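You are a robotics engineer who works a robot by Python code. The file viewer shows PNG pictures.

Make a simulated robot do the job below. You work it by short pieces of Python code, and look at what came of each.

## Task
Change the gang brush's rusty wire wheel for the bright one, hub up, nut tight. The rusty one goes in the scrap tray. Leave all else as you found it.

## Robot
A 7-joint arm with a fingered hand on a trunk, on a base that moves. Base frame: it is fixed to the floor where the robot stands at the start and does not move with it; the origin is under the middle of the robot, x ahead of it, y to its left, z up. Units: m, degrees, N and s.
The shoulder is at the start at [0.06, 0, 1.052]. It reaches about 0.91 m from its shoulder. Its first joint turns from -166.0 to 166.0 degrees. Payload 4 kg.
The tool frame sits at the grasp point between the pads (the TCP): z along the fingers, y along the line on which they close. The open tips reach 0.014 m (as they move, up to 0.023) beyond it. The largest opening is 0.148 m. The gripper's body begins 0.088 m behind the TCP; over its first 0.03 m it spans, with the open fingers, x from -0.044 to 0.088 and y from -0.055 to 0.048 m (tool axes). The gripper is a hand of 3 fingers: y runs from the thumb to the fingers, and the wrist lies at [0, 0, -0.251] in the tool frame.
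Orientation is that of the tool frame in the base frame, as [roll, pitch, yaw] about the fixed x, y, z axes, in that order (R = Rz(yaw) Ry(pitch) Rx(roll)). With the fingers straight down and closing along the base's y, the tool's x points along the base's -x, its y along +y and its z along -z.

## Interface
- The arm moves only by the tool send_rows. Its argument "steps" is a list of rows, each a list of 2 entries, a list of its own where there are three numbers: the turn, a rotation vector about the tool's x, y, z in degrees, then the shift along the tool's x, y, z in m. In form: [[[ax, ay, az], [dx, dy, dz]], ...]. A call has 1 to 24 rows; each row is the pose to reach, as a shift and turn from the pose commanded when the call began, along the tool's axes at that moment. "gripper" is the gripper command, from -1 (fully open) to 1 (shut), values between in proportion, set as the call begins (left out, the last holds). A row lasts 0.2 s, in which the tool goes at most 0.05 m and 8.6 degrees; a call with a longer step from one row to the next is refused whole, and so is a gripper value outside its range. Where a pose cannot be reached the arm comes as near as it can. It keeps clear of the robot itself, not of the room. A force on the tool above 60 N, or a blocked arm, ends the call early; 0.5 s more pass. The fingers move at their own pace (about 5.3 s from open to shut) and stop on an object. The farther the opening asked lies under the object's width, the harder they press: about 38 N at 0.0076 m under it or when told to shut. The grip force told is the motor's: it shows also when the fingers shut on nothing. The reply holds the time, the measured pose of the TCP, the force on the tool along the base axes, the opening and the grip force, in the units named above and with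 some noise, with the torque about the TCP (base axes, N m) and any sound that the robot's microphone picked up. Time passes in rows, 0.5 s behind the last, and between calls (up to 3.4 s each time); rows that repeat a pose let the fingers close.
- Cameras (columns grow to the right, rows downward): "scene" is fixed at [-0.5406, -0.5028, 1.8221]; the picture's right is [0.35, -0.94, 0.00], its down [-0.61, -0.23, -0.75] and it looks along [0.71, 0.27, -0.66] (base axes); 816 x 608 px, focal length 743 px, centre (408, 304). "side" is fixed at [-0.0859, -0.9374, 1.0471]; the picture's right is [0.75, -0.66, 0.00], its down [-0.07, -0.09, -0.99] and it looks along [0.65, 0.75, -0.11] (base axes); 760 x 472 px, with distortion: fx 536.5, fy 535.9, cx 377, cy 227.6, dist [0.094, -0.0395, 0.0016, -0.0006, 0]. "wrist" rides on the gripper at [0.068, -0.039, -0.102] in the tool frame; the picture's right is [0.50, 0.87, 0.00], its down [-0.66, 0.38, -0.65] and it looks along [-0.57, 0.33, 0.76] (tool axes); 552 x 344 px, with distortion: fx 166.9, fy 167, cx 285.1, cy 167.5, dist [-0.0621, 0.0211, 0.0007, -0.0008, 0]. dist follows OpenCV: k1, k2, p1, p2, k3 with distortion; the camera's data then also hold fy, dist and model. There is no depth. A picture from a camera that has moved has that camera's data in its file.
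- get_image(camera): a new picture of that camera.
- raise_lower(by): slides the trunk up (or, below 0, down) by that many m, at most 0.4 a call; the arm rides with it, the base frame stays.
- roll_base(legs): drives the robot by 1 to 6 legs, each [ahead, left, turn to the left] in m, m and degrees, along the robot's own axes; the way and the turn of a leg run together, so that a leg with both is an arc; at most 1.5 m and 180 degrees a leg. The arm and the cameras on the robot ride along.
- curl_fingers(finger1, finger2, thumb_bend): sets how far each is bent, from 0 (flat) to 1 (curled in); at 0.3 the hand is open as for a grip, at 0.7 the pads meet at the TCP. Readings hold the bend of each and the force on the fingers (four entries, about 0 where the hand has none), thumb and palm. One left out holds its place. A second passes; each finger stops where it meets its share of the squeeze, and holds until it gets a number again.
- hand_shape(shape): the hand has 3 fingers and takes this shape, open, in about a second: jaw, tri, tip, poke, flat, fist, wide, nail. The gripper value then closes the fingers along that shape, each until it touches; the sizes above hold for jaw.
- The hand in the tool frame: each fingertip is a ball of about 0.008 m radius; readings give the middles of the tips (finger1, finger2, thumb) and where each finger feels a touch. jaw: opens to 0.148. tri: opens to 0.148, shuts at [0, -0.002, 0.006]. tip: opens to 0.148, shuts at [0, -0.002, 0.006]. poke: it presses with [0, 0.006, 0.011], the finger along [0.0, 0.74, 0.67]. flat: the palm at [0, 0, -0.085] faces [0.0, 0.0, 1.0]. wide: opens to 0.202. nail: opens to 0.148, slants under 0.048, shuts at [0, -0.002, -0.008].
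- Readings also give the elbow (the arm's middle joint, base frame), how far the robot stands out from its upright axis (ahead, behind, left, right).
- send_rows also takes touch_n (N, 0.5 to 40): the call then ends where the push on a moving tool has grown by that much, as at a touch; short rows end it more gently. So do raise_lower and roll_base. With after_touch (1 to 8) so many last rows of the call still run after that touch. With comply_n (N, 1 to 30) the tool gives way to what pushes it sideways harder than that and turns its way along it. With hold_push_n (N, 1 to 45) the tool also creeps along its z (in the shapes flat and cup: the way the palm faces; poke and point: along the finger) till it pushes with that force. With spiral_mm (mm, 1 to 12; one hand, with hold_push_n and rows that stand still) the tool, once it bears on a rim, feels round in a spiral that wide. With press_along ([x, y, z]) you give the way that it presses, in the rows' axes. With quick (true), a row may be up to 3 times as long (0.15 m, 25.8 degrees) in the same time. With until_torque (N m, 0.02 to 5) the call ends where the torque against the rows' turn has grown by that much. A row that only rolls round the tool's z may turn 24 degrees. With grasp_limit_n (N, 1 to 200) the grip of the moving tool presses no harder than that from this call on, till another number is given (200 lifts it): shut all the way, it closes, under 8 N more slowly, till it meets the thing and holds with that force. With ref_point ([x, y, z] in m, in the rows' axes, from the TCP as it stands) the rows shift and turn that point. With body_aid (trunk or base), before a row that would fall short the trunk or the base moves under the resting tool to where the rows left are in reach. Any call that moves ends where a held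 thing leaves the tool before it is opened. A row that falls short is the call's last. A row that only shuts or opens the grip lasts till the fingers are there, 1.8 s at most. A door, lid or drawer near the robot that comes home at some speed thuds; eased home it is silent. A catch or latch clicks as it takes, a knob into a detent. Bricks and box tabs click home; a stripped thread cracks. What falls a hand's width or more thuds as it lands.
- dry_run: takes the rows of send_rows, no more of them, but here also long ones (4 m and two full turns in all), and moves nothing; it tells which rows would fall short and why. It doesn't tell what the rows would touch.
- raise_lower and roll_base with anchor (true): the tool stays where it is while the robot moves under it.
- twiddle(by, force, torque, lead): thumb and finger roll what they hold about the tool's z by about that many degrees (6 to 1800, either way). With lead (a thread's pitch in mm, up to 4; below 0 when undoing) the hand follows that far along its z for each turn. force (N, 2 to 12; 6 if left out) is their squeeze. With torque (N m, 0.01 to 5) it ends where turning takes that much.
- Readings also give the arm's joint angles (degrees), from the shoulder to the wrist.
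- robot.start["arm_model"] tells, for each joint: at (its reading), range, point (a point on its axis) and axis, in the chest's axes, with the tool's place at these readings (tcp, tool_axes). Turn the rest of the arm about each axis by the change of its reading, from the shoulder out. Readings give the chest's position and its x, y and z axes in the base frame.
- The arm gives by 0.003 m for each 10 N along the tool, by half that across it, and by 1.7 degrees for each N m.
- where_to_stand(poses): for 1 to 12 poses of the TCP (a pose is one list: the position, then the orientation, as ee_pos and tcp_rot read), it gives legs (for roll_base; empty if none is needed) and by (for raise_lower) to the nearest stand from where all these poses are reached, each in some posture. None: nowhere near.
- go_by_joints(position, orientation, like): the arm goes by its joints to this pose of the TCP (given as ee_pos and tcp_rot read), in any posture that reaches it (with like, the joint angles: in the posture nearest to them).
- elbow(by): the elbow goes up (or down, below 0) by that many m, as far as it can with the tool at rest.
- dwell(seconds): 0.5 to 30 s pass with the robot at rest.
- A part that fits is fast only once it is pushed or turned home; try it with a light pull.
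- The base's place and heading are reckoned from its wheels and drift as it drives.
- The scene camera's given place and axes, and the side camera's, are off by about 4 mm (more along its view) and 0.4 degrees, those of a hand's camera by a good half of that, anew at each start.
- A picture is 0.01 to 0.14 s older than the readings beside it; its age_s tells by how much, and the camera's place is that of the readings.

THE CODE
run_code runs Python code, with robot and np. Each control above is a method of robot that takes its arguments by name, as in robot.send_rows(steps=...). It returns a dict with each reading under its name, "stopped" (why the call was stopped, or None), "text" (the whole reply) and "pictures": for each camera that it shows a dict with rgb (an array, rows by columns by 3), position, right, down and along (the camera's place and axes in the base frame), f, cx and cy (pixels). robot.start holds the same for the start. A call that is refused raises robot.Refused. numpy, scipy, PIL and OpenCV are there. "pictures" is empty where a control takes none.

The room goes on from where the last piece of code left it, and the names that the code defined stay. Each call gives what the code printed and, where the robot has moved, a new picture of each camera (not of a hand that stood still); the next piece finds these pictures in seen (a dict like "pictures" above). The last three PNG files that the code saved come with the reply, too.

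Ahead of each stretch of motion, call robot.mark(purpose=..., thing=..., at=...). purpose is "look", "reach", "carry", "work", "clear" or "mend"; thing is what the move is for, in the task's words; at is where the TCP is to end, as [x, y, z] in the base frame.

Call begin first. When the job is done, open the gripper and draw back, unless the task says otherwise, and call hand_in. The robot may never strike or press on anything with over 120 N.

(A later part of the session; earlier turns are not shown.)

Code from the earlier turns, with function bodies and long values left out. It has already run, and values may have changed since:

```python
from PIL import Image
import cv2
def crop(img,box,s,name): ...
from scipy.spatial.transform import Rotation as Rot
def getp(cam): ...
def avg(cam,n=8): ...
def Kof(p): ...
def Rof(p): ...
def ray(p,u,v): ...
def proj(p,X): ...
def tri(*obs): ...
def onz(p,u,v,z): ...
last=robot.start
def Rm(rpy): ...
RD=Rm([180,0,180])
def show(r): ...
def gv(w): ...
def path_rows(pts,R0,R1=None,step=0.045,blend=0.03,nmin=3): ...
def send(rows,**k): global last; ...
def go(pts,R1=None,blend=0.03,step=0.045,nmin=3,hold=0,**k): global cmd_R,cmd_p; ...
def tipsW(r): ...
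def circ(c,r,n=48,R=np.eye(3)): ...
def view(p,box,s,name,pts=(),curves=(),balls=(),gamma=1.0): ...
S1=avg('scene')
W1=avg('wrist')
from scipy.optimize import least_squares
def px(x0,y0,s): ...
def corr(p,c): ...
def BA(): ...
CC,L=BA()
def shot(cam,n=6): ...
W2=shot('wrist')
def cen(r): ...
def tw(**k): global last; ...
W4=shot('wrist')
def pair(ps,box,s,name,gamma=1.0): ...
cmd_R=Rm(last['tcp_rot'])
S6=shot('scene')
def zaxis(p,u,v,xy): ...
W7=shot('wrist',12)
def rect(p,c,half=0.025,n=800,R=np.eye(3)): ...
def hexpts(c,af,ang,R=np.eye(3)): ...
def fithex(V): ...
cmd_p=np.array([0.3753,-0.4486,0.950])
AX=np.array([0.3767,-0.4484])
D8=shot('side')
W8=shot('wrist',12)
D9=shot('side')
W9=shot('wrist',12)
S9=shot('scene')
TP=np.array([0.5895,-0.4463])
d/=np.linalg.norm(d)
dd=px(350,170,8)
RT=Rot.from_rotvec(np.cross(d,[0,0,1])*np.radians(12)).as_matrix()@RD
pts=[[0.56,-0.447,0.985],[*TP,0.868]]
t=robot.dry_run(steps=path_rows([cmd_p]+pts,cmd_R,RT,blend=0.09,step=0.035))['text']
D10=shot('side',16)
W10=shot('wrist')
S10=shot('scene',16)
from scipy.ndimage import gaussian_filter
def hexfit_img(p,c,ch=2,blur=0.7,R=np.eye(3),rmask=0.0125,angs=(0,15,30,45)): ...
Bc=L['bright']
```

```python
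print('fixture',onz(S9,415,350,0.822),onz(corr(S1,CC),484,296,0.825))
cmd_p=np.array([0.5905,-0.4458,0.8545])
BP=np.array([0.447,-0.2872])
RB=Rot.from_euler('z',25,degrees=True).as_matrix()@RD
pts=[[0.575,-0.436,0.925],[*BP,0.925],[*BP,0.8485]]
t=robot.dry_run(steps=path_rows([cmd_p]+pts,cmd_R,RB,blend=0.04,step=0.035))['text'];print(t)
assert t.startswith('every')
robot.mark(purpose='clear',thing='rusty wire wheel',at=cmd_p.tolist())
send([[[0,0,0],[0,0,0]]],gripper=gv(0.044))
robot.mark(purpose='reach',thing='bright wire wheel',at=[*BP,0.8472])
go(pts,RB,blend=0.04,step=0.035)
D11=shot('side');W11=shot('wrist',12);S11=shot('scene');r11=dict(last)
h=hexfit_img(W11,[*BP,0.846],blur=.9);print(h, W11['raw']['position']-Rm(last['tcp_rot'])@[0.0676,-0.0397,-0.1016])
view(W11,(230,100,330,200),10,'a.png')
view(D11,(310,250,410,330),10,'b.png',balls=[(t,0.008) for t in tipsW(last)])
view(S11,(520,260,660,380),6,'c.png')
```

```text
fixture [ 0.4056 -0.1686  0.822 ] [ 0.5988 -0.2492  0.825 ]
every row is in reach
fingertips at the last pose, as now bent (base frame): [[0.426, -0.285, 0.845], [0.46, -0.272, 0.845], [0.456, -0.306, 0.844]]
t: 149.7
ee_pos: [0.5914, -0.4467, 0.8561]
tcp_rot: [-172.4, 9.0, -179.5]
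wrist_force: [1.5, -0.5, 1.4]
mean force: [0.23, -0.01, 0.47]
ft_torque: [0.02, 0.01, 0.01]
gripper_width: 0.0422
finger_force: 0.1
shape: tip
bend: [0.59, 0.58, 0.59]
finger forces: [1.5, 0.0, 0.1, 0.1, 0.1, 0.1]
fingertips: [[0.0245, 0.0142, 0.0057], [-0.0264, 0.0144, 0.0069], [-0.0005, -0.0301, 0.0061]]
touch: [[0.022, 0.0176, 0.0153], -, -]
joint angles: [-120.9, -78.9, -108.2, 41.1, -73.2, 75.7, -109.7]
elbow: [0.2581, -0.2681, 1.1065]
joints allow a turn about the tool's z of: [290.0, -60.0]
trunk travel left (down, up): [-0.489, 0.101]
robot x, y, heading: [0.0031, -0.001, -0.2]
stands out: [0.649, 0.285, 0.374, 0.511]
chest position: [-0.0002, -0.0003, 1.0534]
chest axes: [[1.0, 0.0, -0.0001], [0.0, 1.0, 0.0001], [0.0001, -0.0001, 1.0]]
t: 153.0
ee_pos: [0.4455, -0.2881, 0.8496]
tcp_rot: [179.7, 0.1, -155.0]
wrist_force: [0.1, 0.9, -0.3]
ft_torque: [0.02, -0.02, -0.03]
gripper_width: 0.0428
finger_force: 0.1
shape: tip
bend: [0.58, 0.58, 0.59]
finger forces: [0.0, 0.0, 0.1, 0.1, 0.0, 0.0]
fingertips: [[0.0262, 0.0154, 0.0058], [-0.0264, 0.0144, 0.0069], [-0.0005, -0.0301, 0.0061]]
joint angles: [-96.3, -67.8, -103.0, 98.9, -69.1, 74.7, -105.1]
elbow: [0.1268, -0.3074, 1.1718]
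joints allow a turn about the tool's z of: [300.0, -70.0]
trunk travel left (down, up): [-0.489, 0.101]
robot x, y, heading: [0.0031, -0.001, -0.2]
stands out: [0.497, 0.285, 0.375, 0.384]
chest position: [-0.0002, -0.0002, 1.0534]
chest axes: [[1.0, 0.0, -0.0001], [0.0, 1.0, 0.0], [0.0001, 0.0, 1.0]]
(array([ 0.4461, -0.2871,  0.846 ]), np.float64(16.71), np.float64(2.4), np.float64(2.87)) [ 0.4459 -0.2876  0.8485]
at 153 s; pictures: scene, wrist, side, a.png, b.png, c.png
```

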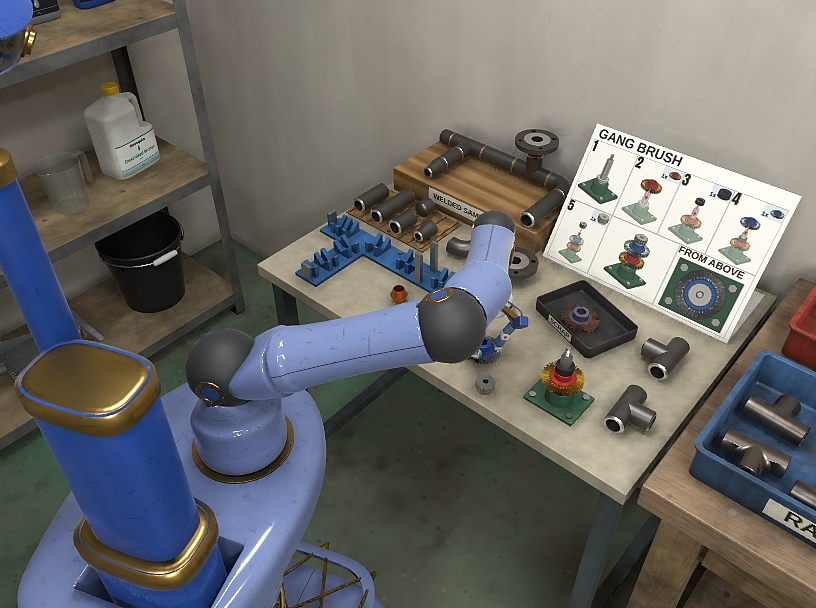

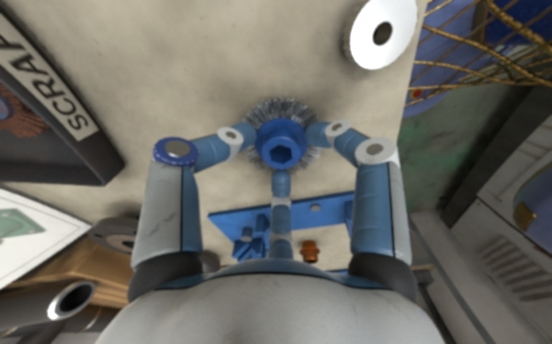

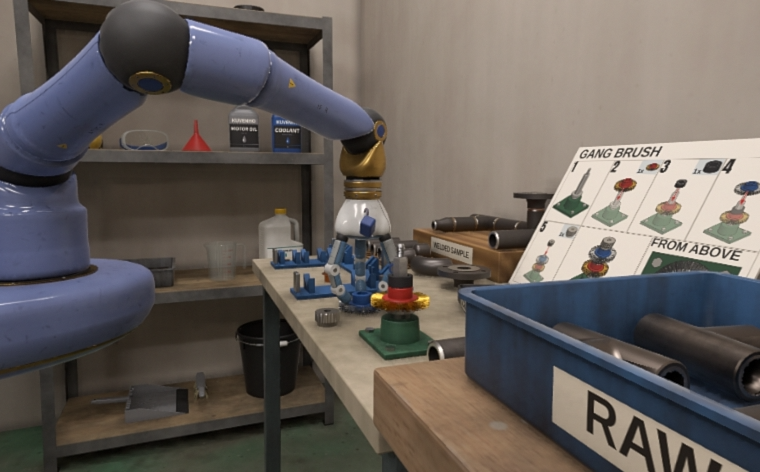

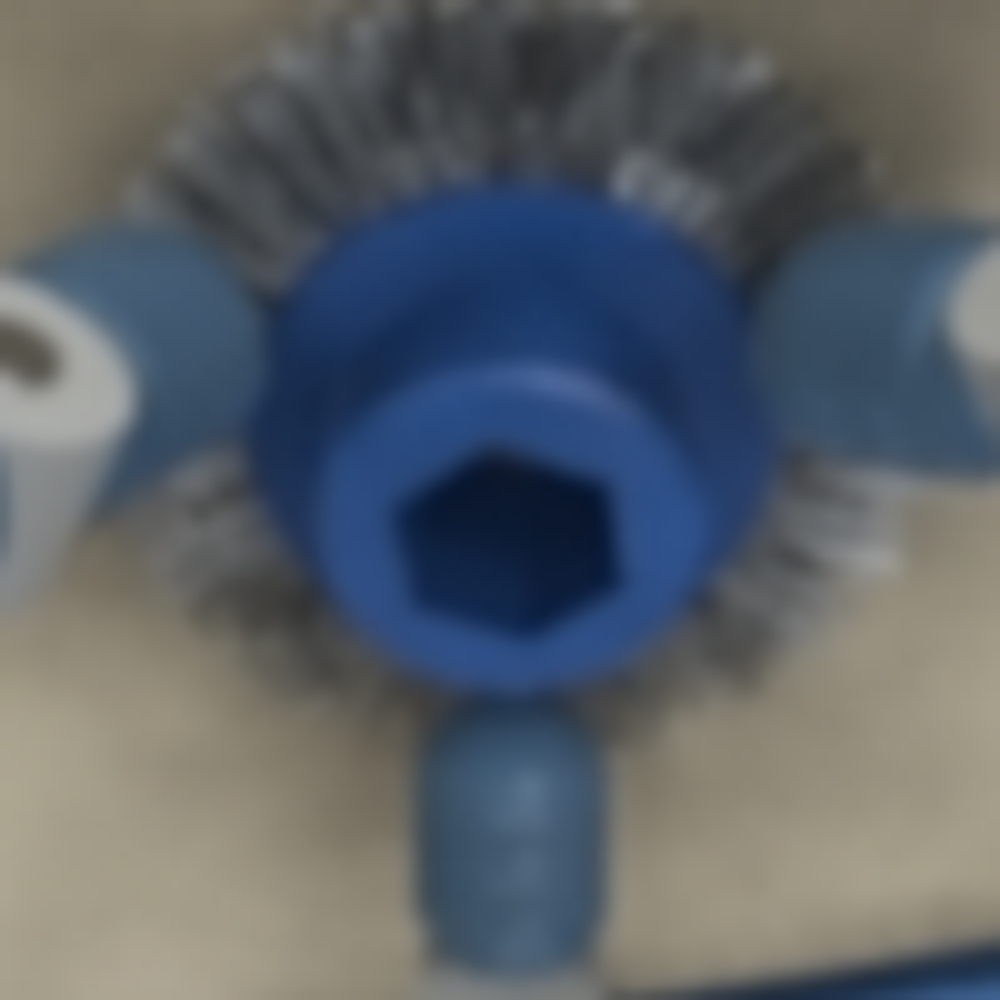

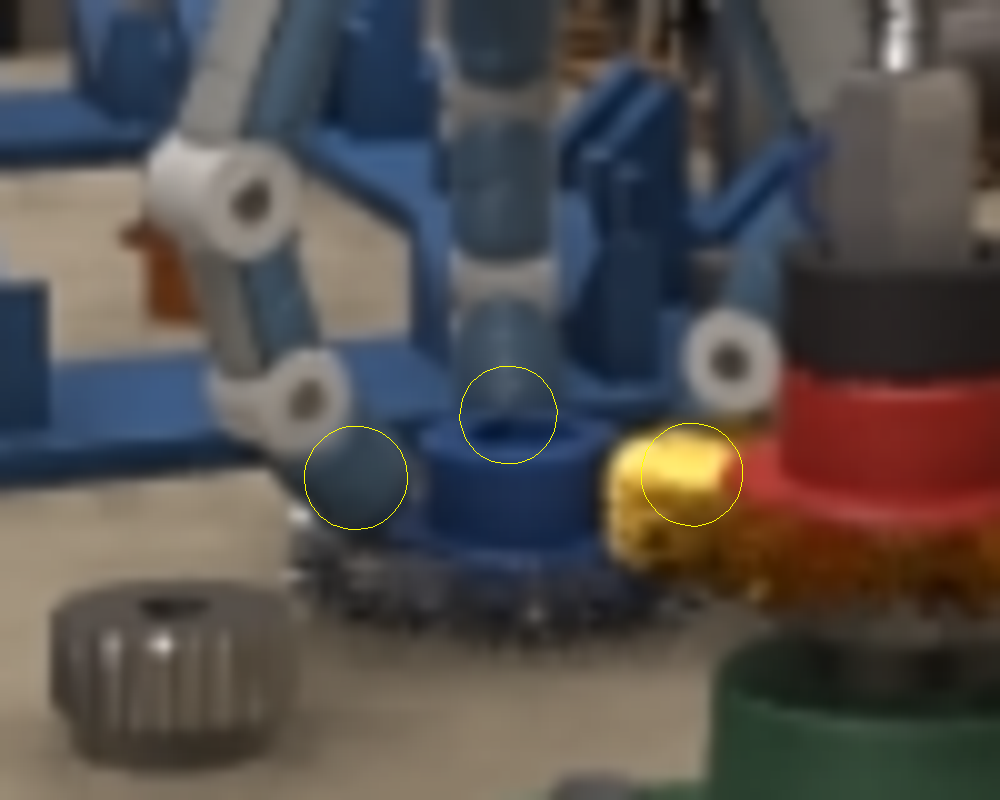

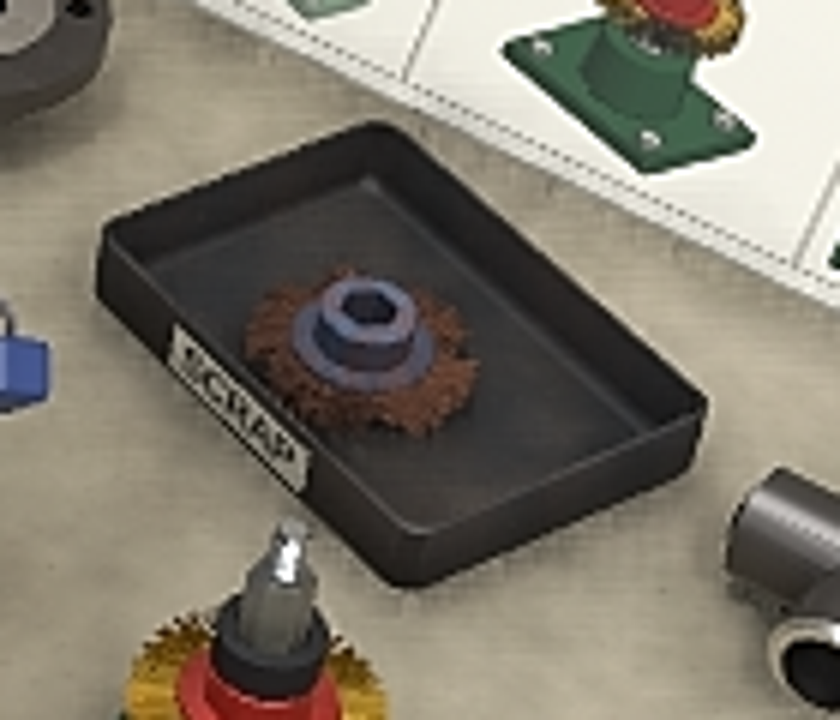

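```python
cmd_p=np.array([0.4464,-0.2875,0.8486])
r=go([[0.4464,-0.2873,0.8476]],nmin=2,hold=3,gripper=1,grasp_limit_n=16);print(cen(r))
W12=shot('wrist',8);print(hexfit_img(W12,[*BP,0.846],blur=.9))
assert 0.022<r['gripper_width']<0.033 and r['finger_force']>5
robot.mark(purpose='carry',thing='bright wire wheel',at=[*AX,0.9375])
go([[0.4464,-0.2873,1.02],[*AX,1.02],[*AX,0.986]],RD,blend=[0.08,0.03],step=0.035)
D13=shot('side',10);W13=shot('wrist',12);S13=shot('scene',10);r13=dict(last)
print(hexfit_img(W13,[*AX,0.9845],blur=.9),hexfit_img(S13,[*AX,0.9845],blur=.4))
pair([D9,D13],(365,190,435,290),9,'a.png');pair([W9,W13],(240,60,320,180),8,'b.png');pair([S9,S13],(540,305,605,385),10,'c.png')
```

```text
t: 154.9
ee_pos: [0.4458, -0.2873, 0.849]
tcp_rot: [179.9, 0.1, -155.1]
wrist_force: [0.3, 0.5, -0.2]
mean force: [0.11, -0.17, -0.18]
ft_torque: [-0.03, 0.02, 0.0]
gripper_width: 0.0252
finger_force: 15.7
shape: tip
bend: [0.63, 0.63, 0.63]
finger forces: [13.2, 13.4, 0.1, 0.0, 13.9, 0.1]
fingertips: [[0.018, 0.0101, 0.0059], [-0.0175, 0.0107, 0.0053], [-0.0004, -0.0188, 0.0057]]
touch: [[0.0147, 0.0078, 0.006], [-0.0128, 0.0093, 0.0058], [-0.0009, -0.0137, 0.0053]]
joint angles: [-96.3, -67.8, -103.0, 99.2, -69.2, 74.5, -104.9]
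elbow: [0.1268, -0.3074, 1.1718]
joints allow a turn about the tool's z of: [300.0, -70.0]
trunk travel left (down, up): [-0.489, 0.101]
robot x, y, heading: [0.0031, -0.001, -0.2]
stands out: [0.496, 0.285, 0.374, 0.383]
chest position: [-0.0002, -0.0003, 1.0534]
chest axes: [[1.0, 0.0, -0.0001], [0.0, 1.0, 0.0001], [0.0001, -0.0001, 1.0]]
(array([0.0001, 0.0012]), np.float64(0.019998788074394914))
(array([ 0.4451, -0.2867,  0.846 ]), np.float64(17.03), np.float64(13.9), np.float64(3.75))
t: 158.5
ee_pos: [0.3786, -0.4462, 0.9875]
tcp_rot: [179.8, 0.1, 179.9]
wrist_force: [0.7, 0.1, -0.7]
ft_torque: [0.01, -0.01, -0.03]
gripper_width: 0.0258
finger_force: 16.0
shape: tip
bend: [0.64, 0.63, 0.63]
finger forces: [13.4, 14.7, 0.0, 0.0, 14.7, 0.0]
fingertips: [[0.017, 0.0118, 0.0045], [-0.0183, 0.0093, 0.0063], [-0.0004, -0.0188, 0.0057]]
touch: [[0.0135, 0.0057, 0.0058], [-0.0145, 0.0089, 0.0057], [-0.0005, -0.014, 0.0055]]
joint angles: [-88.9, -60.9, -99.1, 71.2, -59.5, 91.5, -111.8]
elbow: [0.0894, -0.298, 1.2102]
joints allow a turn about the tool's z of: [300.0, -60.0]
trunk travel left (down, up): [-0.489, 0.101]
robot x, y, heading: [0.0031, -0.001, -0.2]
stands out: [0.438, 0.285, 0.374, 0.511]
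chest position: [-0.0003, -0.0004, 1.0534]
chest axes: [[1.0, 0.0, 0.0], [0.0, 1.0, 0.0002], [0.0, -0.0002, 1.0]]
(array([ 0.3806, -0.4459,  0.9845]), np.float64(17.0), np.float64(44.1), np.float64(4.6)) (array([ 0.38  , -0.445 ,  0.9845]), np.float64(16.99), np.float64(45.2), np.float64(8.32))
at 158 s; pictures: scene, wrist, side, a.png, b.png, c.png
```

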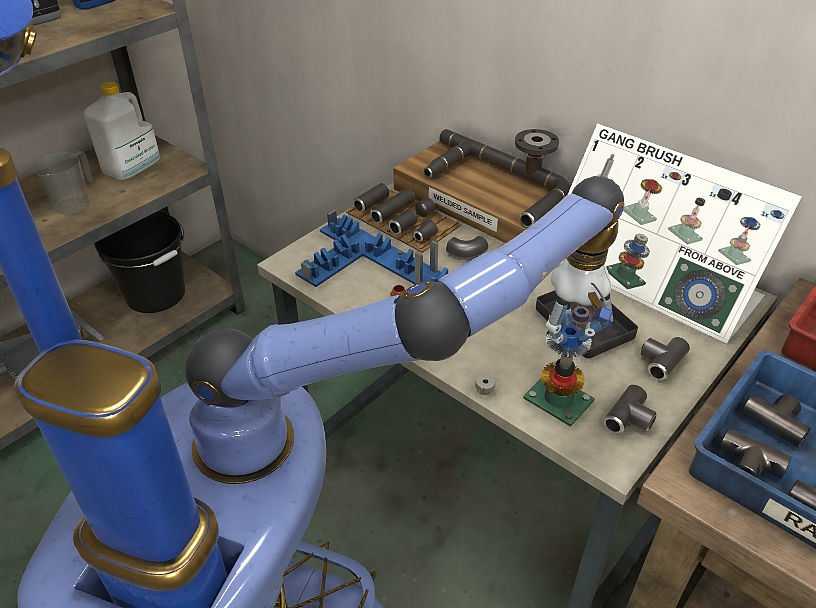

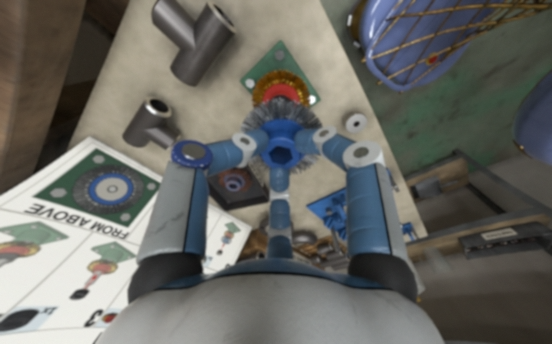

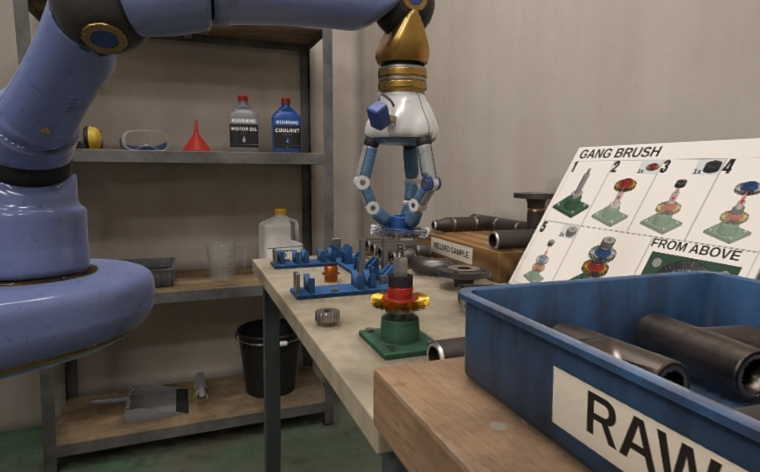

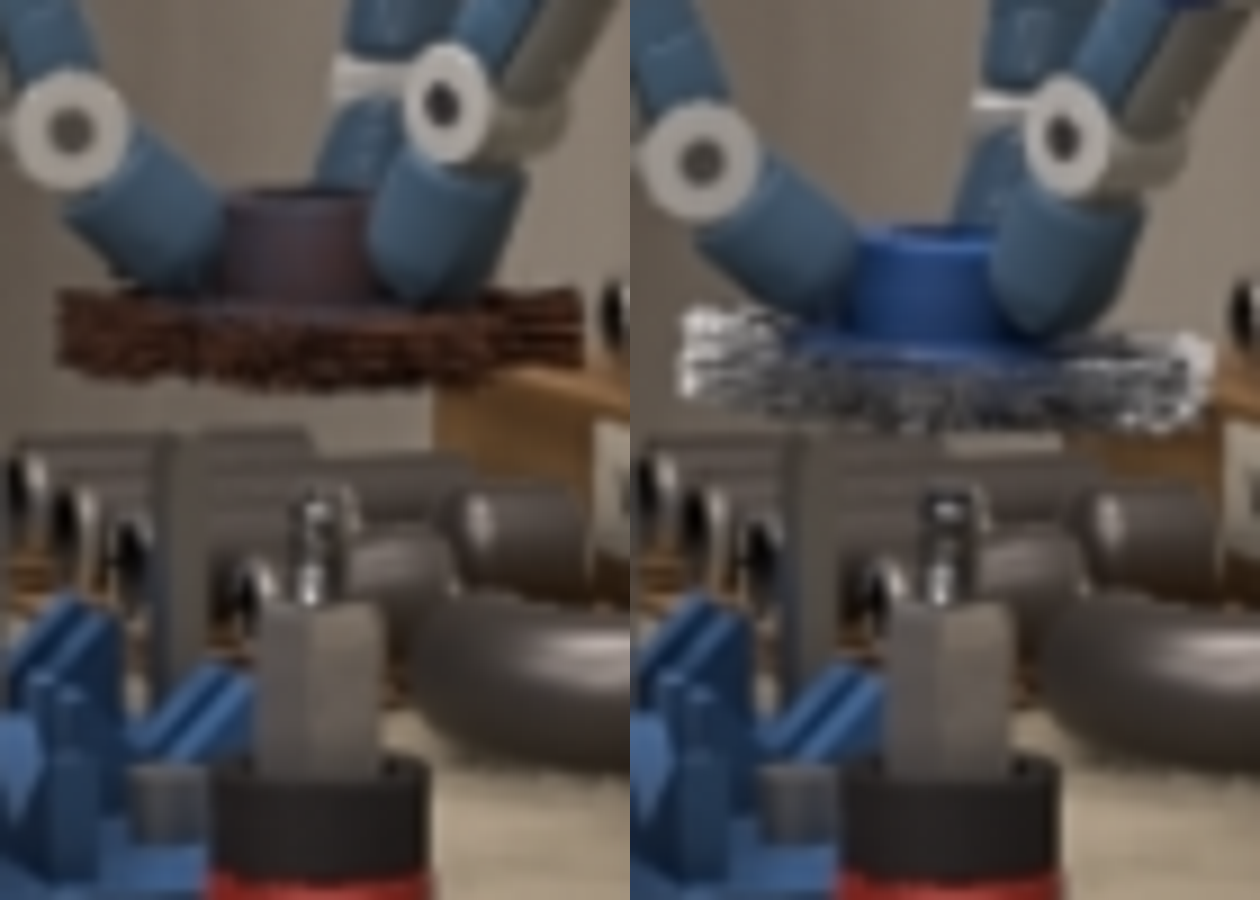

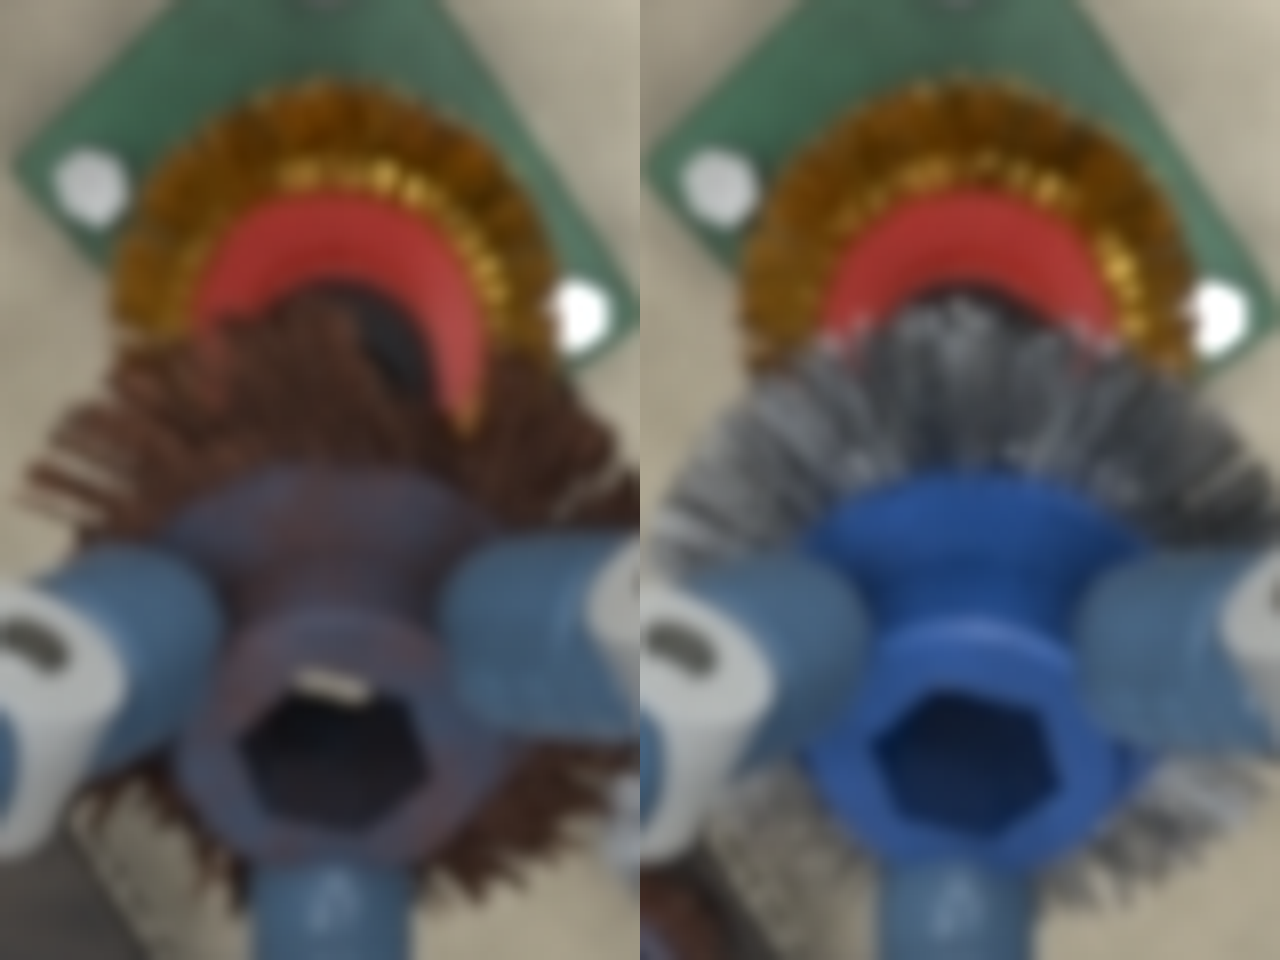

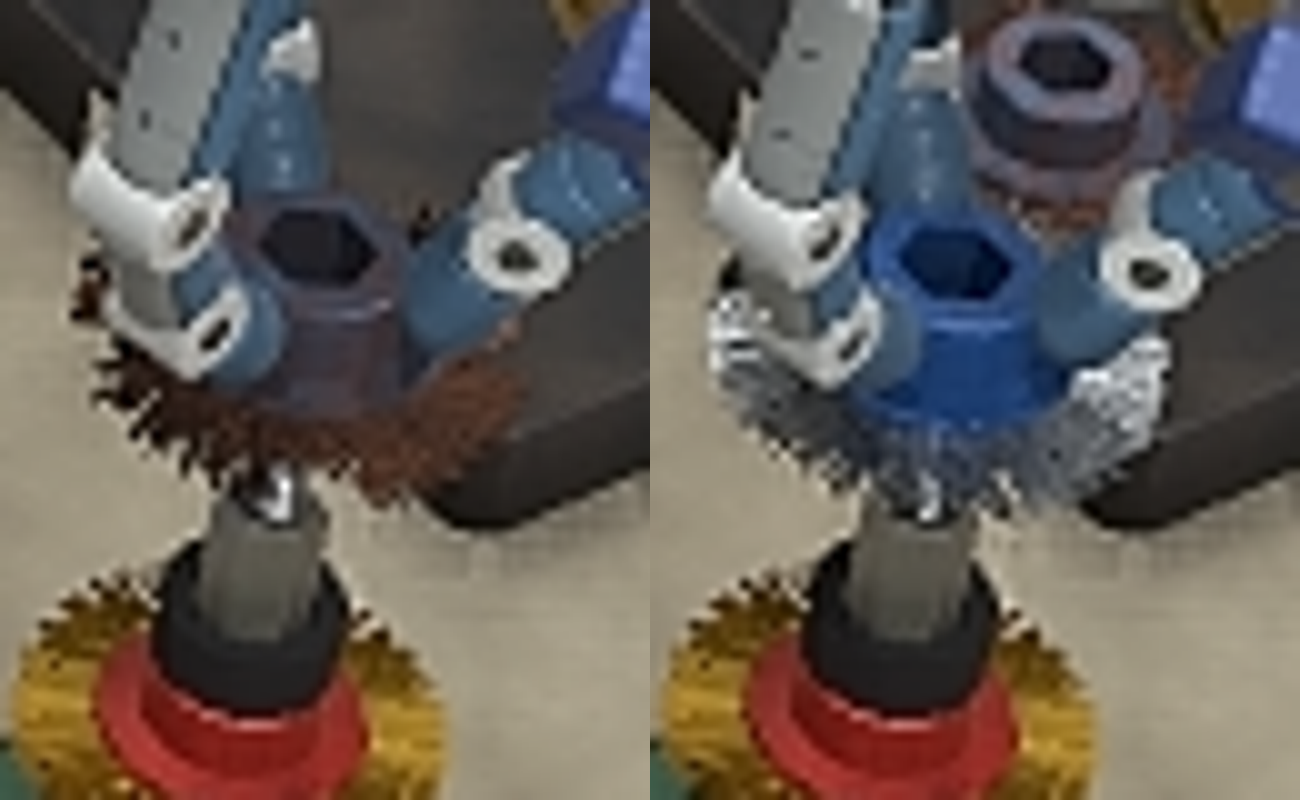

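```python
print('axis by scene: stud',onz(S6,*px(540,325,16)(462,366),0.9508),'nut',onz(corr(S1,CC),568.6,344.5,0.9565),'hub',onz(S6,*px(540,325,16)(437,464),0.9362))
de=px(365,190,9)
print('side: shaft',zaxis(D13,*de(320,690),AX),'stud',zaxis(D13,*de(319,495),AX),'wheel mid',zaxis(D13,*de(318,366),AX),'hubtop',zaxis(D13,*de(322,232),AX))
h=hexfit_img(S13,[*AX,0.9864],blur=.4);print(h)
hw=hexfit_img(W13,[*AX,0.9864],blur=.9);print(hw)
print('rusty S9',onz(S9,*px(540,305,10)(316,247),0.9919))
def wheel_curves(top,n,ang=None):
    n=np.array(n,float);n/=np.linalg.norm(n);R=Rot.align_vectors([n],[[0,0,1]])[0].as_matrix();top=np.array(top)
    cs=[circ(top,0.0158,R=R),circ(top-0.0145*n,0.0158,R=R),circ(top-0.0145*n,0.0235,R=R),circ(top-0.015*n,0.0372,R=R),circ(top-0.026*n,0.0372,R=R)]
    if ang is not None: cs+=[hexpts(top,0.017,ang,R),hexpts(top-0.026*n,0.017,ang,R)]
    return cs
nn=[0.73*0.04,-0.69*0.04,1]
view(W13,(230,90,330,180),11,'a.png',curves=wheel_curves(hw[0],nn,44.5),gamma=0.8)
view(D13,(365,200,435,250),16,'b.png',curves=wheel_curves([0.3785,-0.4462,0.9864],nn))
h11=hexfit_img(W11,[*BP,0.846],blur=.9)
view(W11,(230,90,330,180),11,'c.png',curves=wheel_curves(h11[0],[0,0,1],2.4),gamma=0.8)
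```

```text
axis by scene: stud [ 0.3765 -0.4478  0.9508] nut [ 0.3773 -0.4472  0.9565] hub [ 0.3766 -0.4472  0.9362]
side: shaft [ 0.377  -0.4487  0.9214] stud [ 0.3766 -0.4483  0.9493] wheel mid [ 0.3763 -0.448   0.9675] hubtop [ 0.3765 -0.4483  0.9864]
(array([ 0.3779, -0.4451,  0.9864]), np.float64(16.96), np.float64(45.1), np.float64(8.2))
(array([ 0.3793, -0.4466,  0.9864]), np.float64(16.69), np.float64(44.1), np.float64(4.68))
rusty S9 [ 0.3761 -0.4464  0.9919]
at 158 s; pictures: a.png, b.png, c.png
```

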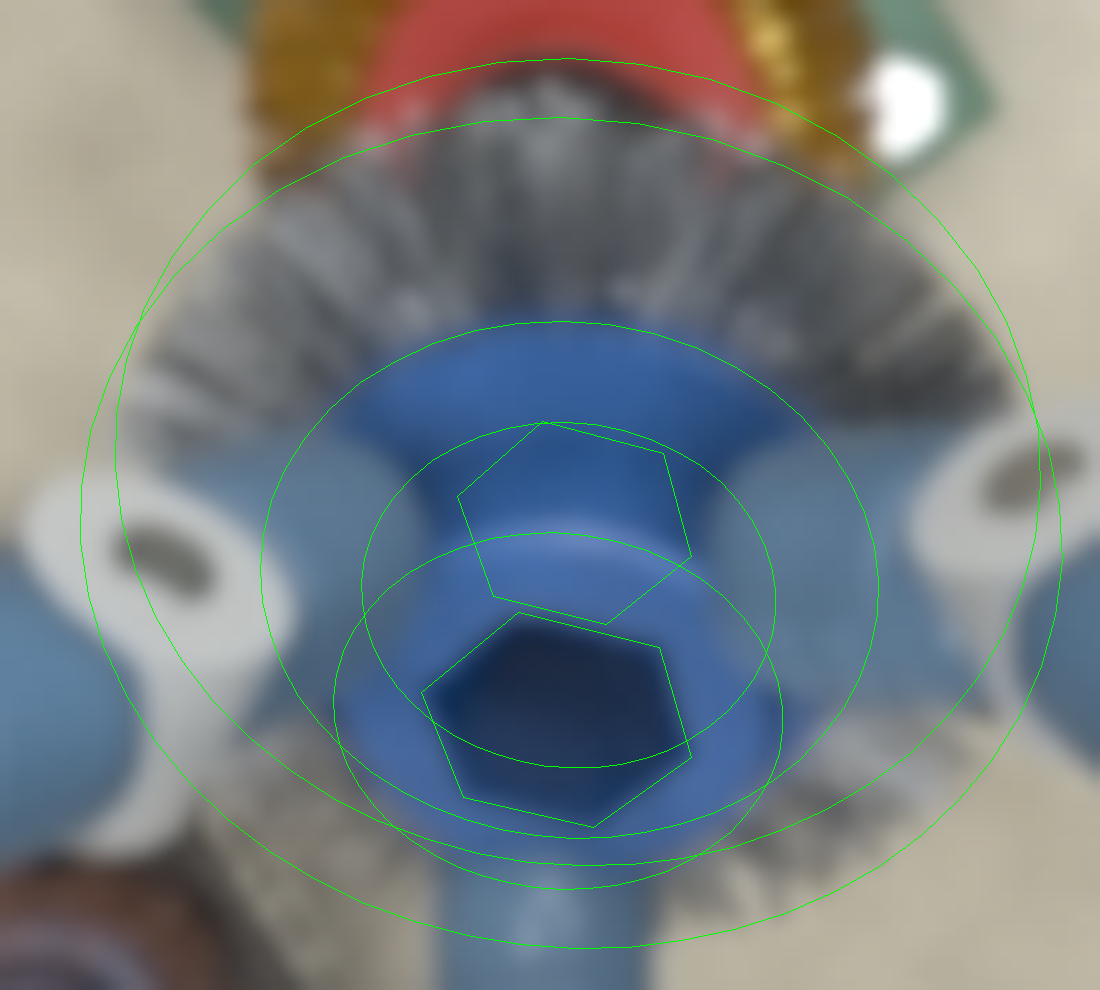

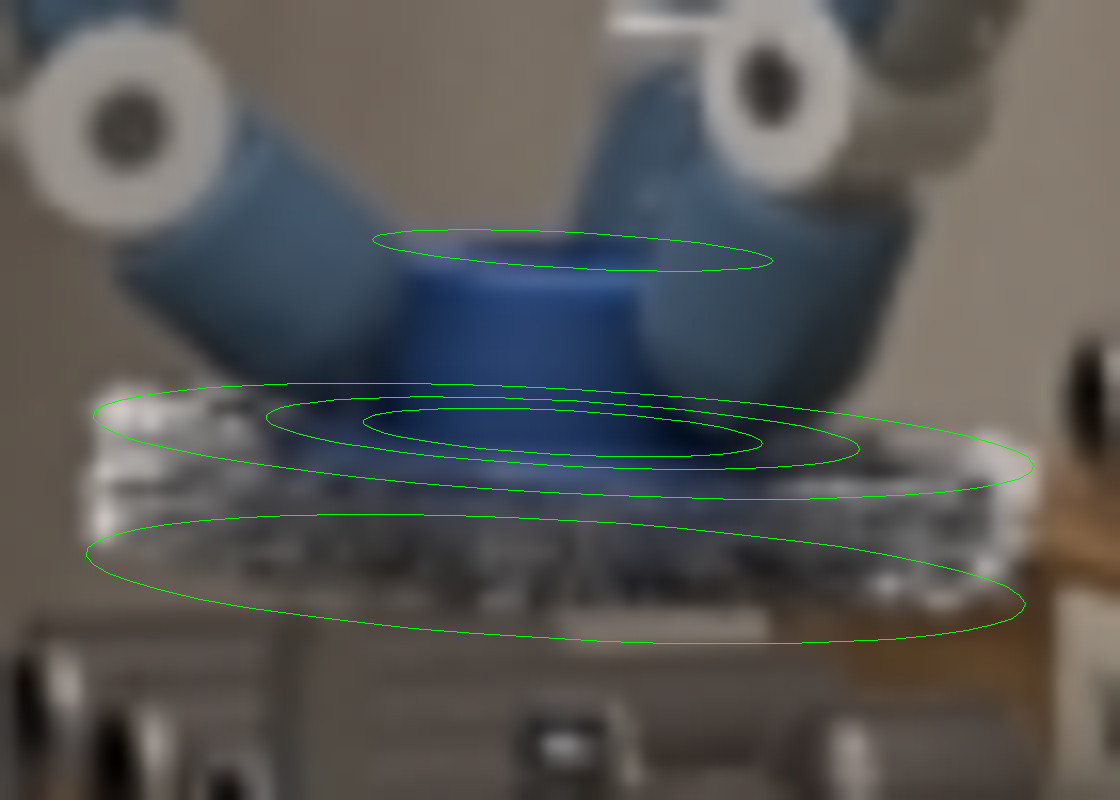

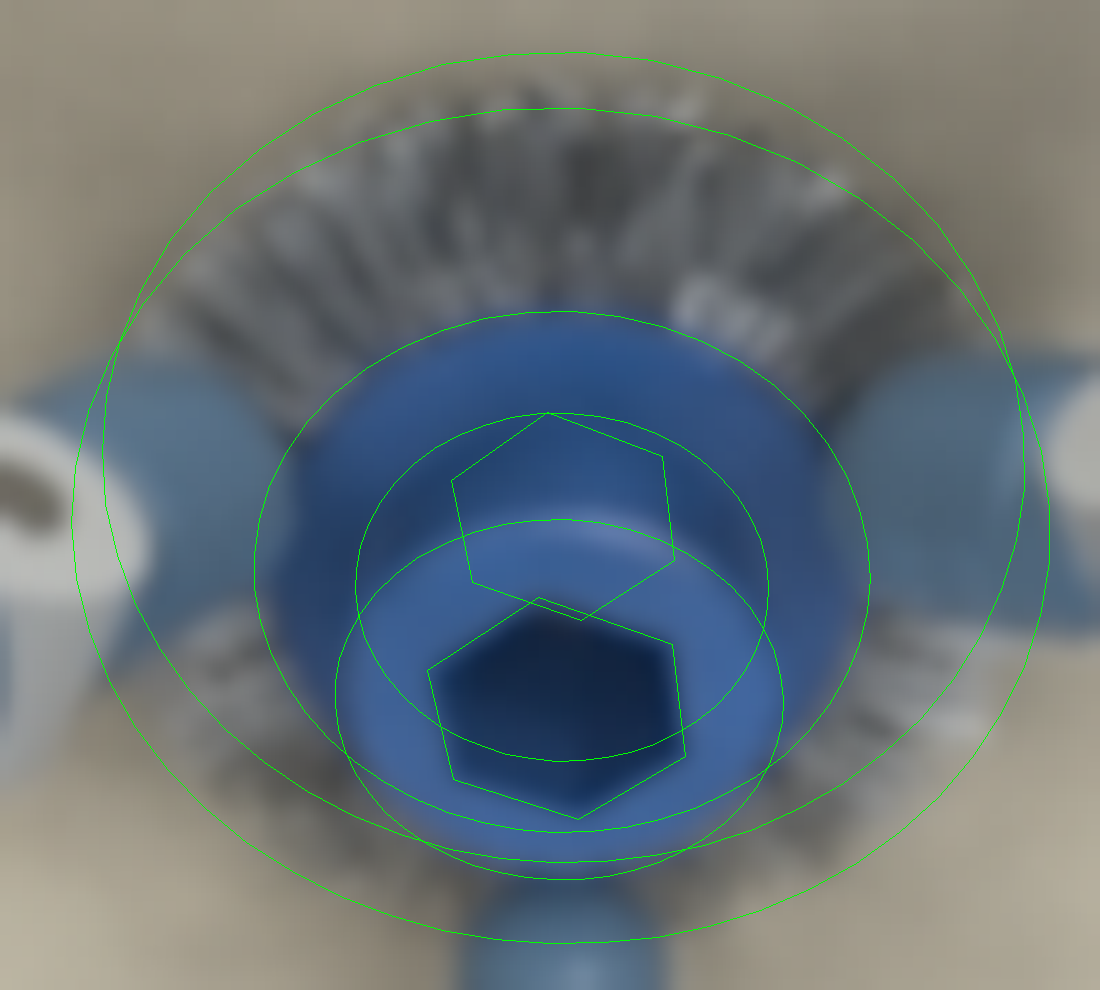

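```python
nn=np.array([0.73*0.04+0.008,-0.69*0.04+0.005,1]);nn/=np.linalg.norm(nn)
Rc=Rot.from_euler('z',-5,degrees=True)*Rot.align_vectors([[0,0,1]],[nn])[0]
RI=Rc.as_matrix()@cmd_R
IP=cmd_p[:2]+[-0.0011,-0.0022]
go([[*IP,0.978],[*IP,0.963]],RI,blend=0.006,step=0.009)
D14=shot('side',10);W14=shot('wrist',10);S14=shot('scene',10);r14=dict(last)
print(hexfit_img(S14,[*AX,0.9634],blur=.4),hexfit_img(W14,[*AX,0.9634],blur=.9))
view(D14,(365,215,435,285),14,'a.png',curves=wheel_curves([0.3769,-0.4484,0.9634],[0,0,1]))
view(W14,(240,100,320,180),11,'b.png',gamma=0.7)
```

```text
t: 159.7
ee_pos: [0.3758, -0.451, 0.9648]
tcp_rot: [-178.9, 2.0, 175.1]
wrist_force: [-0.5, 0.0, -1.3]
ft_torque: [0.02, 0.05, 0.0]
gripper_width: 0.0258
finger_force: 16.2
shape: tip
bend: [0.64, 0.63, 0.63]
finger forces: [13.8, 14.6, 0.0, 0.0, 14.6, 0.0]
fingertips: [[0.017, 0.0118, 0.0045], [-0.0183, 0.0093, 0.0063], [-0.0004, -0.0188, 0.0057]]
touch: [[0.0142, 0.0067, 0.0048], [-0.0141, 0.0077, 0.005], [-0.0007, -0.0136, 0.0049]]
joint angles: [-86.2, -61.7, -99.9, 76.1, -60.7, 85.9, -105.7]
elbow: [0.0746, -0.3023, 1.2091]
joints allow a turn about the tool's z of: [290.0, -70.0]
trunk travel left (down, up): [-0.489, 0.101]
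robot x, y, heading: [0.0031, -0.001, -0.2]
stands out: [0.436, 0.285, 0.374, 0.514]
chest position: [-0.0001, -0.0004, 1.0534]
chest axes: [[1.0, 0.0, -0.0002], [0.0, 1.0, 0.0002], [0.0002, -0.0002, 1.0]]
(array([ 0.3765, -0.4491,  0.9634]), np.float64(17.02), np.float64(41.3), np.float64(8.86)) (array([ 0.3763, -0.4498,  0.9634]), np.float64(16.85), np.float64(41.0), np.float64(4.75))
at 160 s; pictures: scene, wrist, side, a.png, b.png
```

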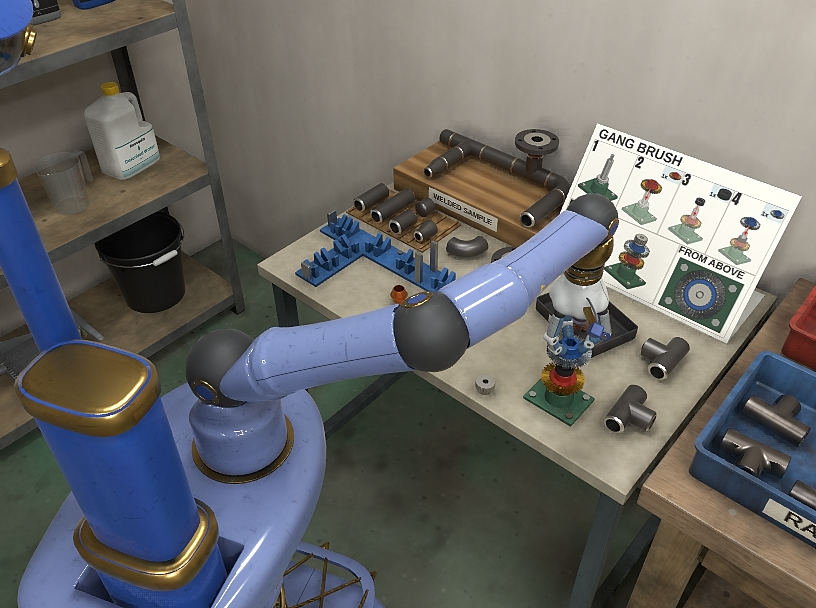

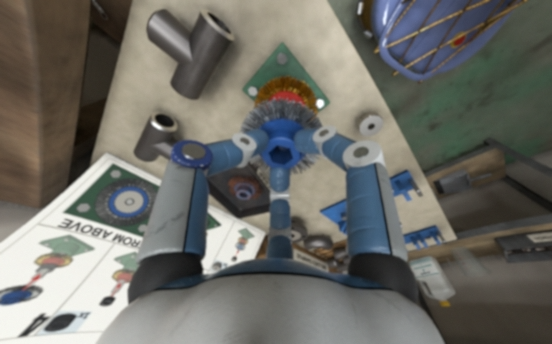

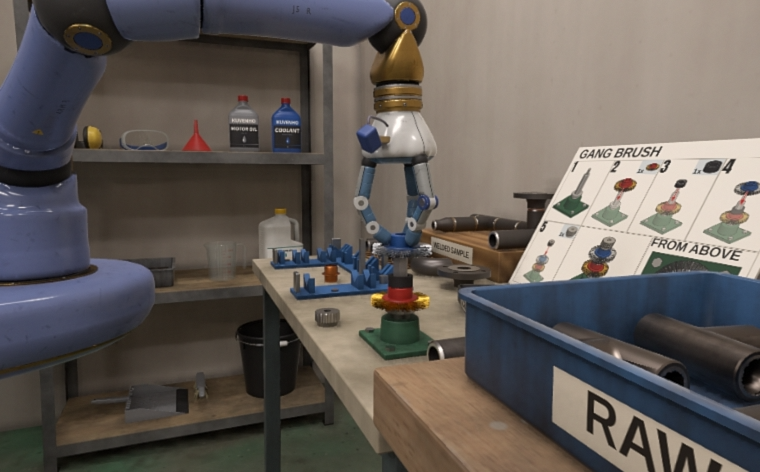

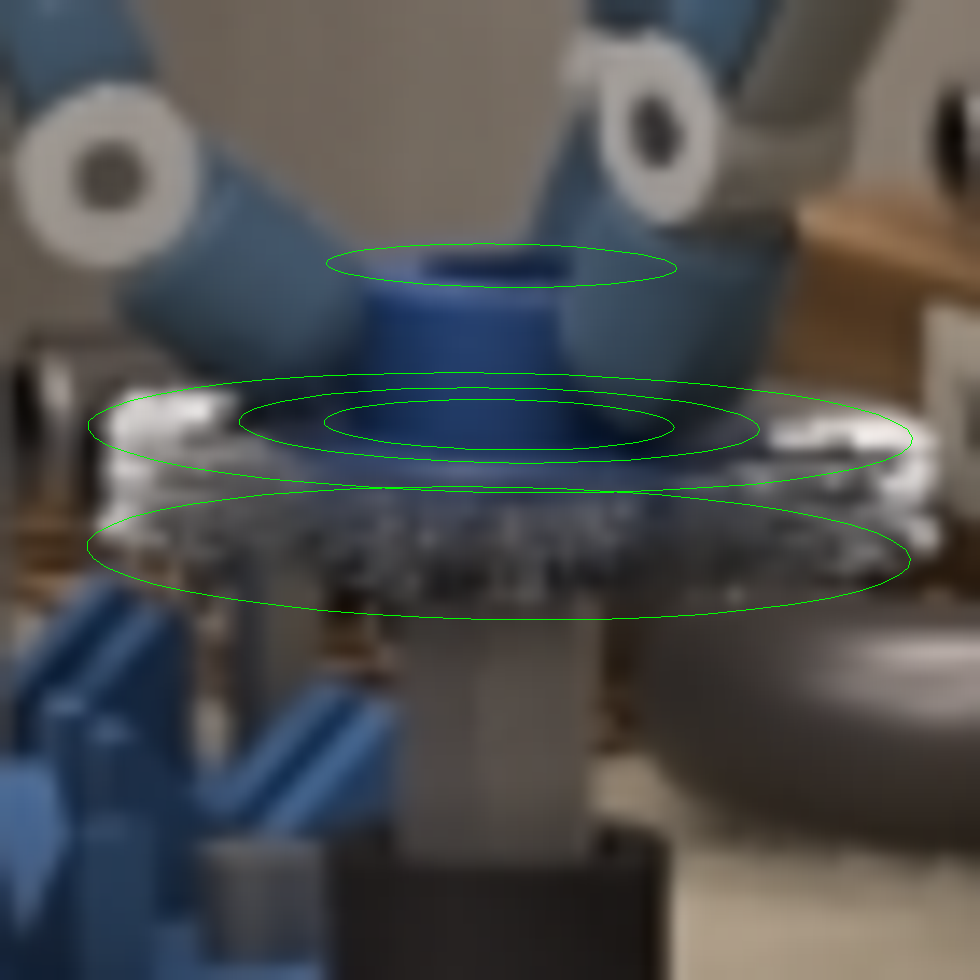

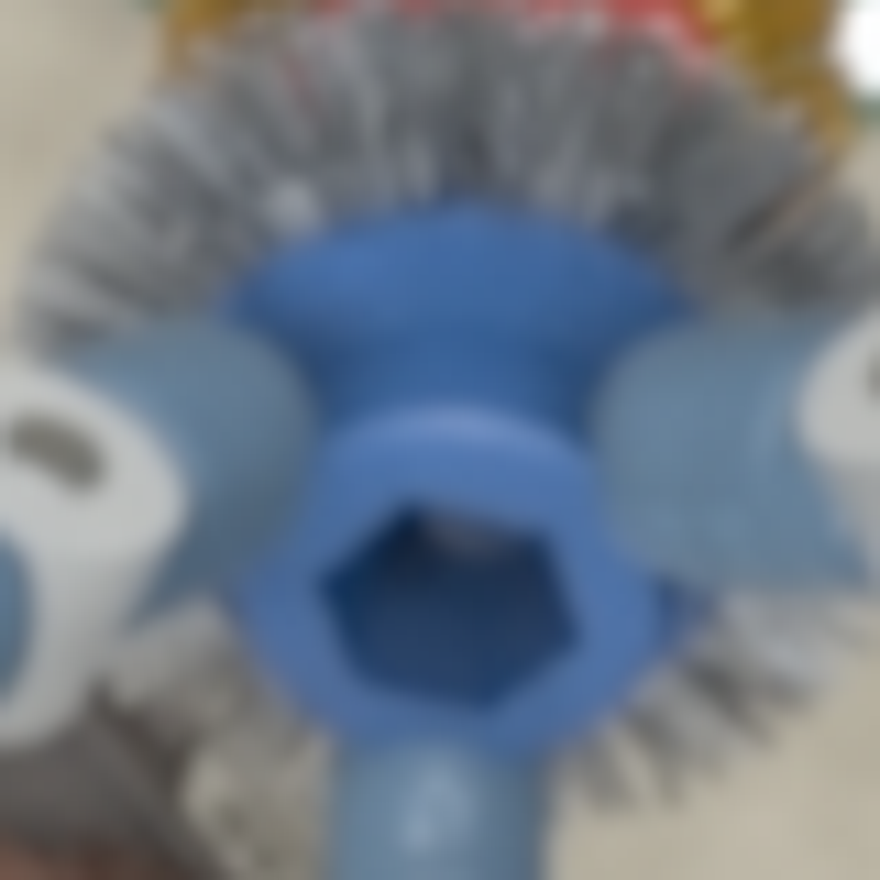

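```python
IP=cmd_p[:2]+[-0.0002,0.0016]
RI2=Rot.from_euler('z',-1,degrees=True).as_matrix()@RI
rv=Rot.from_matrix(cmd_R.T@RI2).as_rotvec(degrees=True).tolist()
zs=[0.9622,0.9605,0.9585,0.956,0.953,0.949,0.945,0.9415,0.939,0.937,0.935,0.933]
rows=[[rv,(cmd_R.T@(np.array([*IP,z])-cmd_p)).tolist()] for z in zs]
r=send(rows,touch_n=6)
cmd_R=RI2;cmd_p=np.array([*IP,r['ee_pos'][2]])
D15=shot('side',10);W15=shot('wrist',10);S15=shot('scene',10);r15=dict(last)
pair([D8,D15],(365,215,435,295),9,'a.png')
pair([W8,W15],(240,100,320,180),8,'b.png',gamma=0.7)
```

```text
t: 162.8
ee_pos: [0.3766, -0.4491, 0.9375]
tcp_rot: [-178.5, 2.4, 174.1]
wrist_force: [0.1, 0.1, 0.2]
ft_torque: [0.0, 0.02, -0.02]
gripper_width: 0.0267
finger_force: 15.3
shape: tip
bend: [0.64, 0.63, 0.63]
finger forces: [13.8, 14.2, 0.1, 0.0, 15.3, 0.0]
fingertips: [[0.0176, 0.0098, 0.0051], [-0.0182, 0.0094, 0.0042], [0.0001, -0.0189, 0.0044]]
touch: [[0.0135, 0.0069, 0.005], [-0.0125, 0.008, 0.0047], [-0.0012, -0.0143, 0.0045]]
joint angles: [-85.4, -63.0, -101.3, 79.5, -62.3, 82.4, -103.1]
elbow: [0.0747, -0.3069, 1.2013]
joints allow a turn about the tool's z of: [290.0, -70.0]
trunk travel left (down, up): [-0.489, 0.101]
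robot x, y, heading: [0.0031, -0.001, -0.2]
stands out: [0.436, 0.285, 0.374, 0.512]
chest position: [-0.0003, -0.0004, 1.0533]
chest axes: [[1.0, 0.0, 0.0], [0.0, 1.0, 0.0002], [0.0, -0.0002, 1.0]]
stopped in row 12: the force on the tool changed by as much as was asked; the commanded pose now lies on the row's line, as far along as the tool got
at 163 s; pictures: scene, wrist, side, a.png, b.png
```

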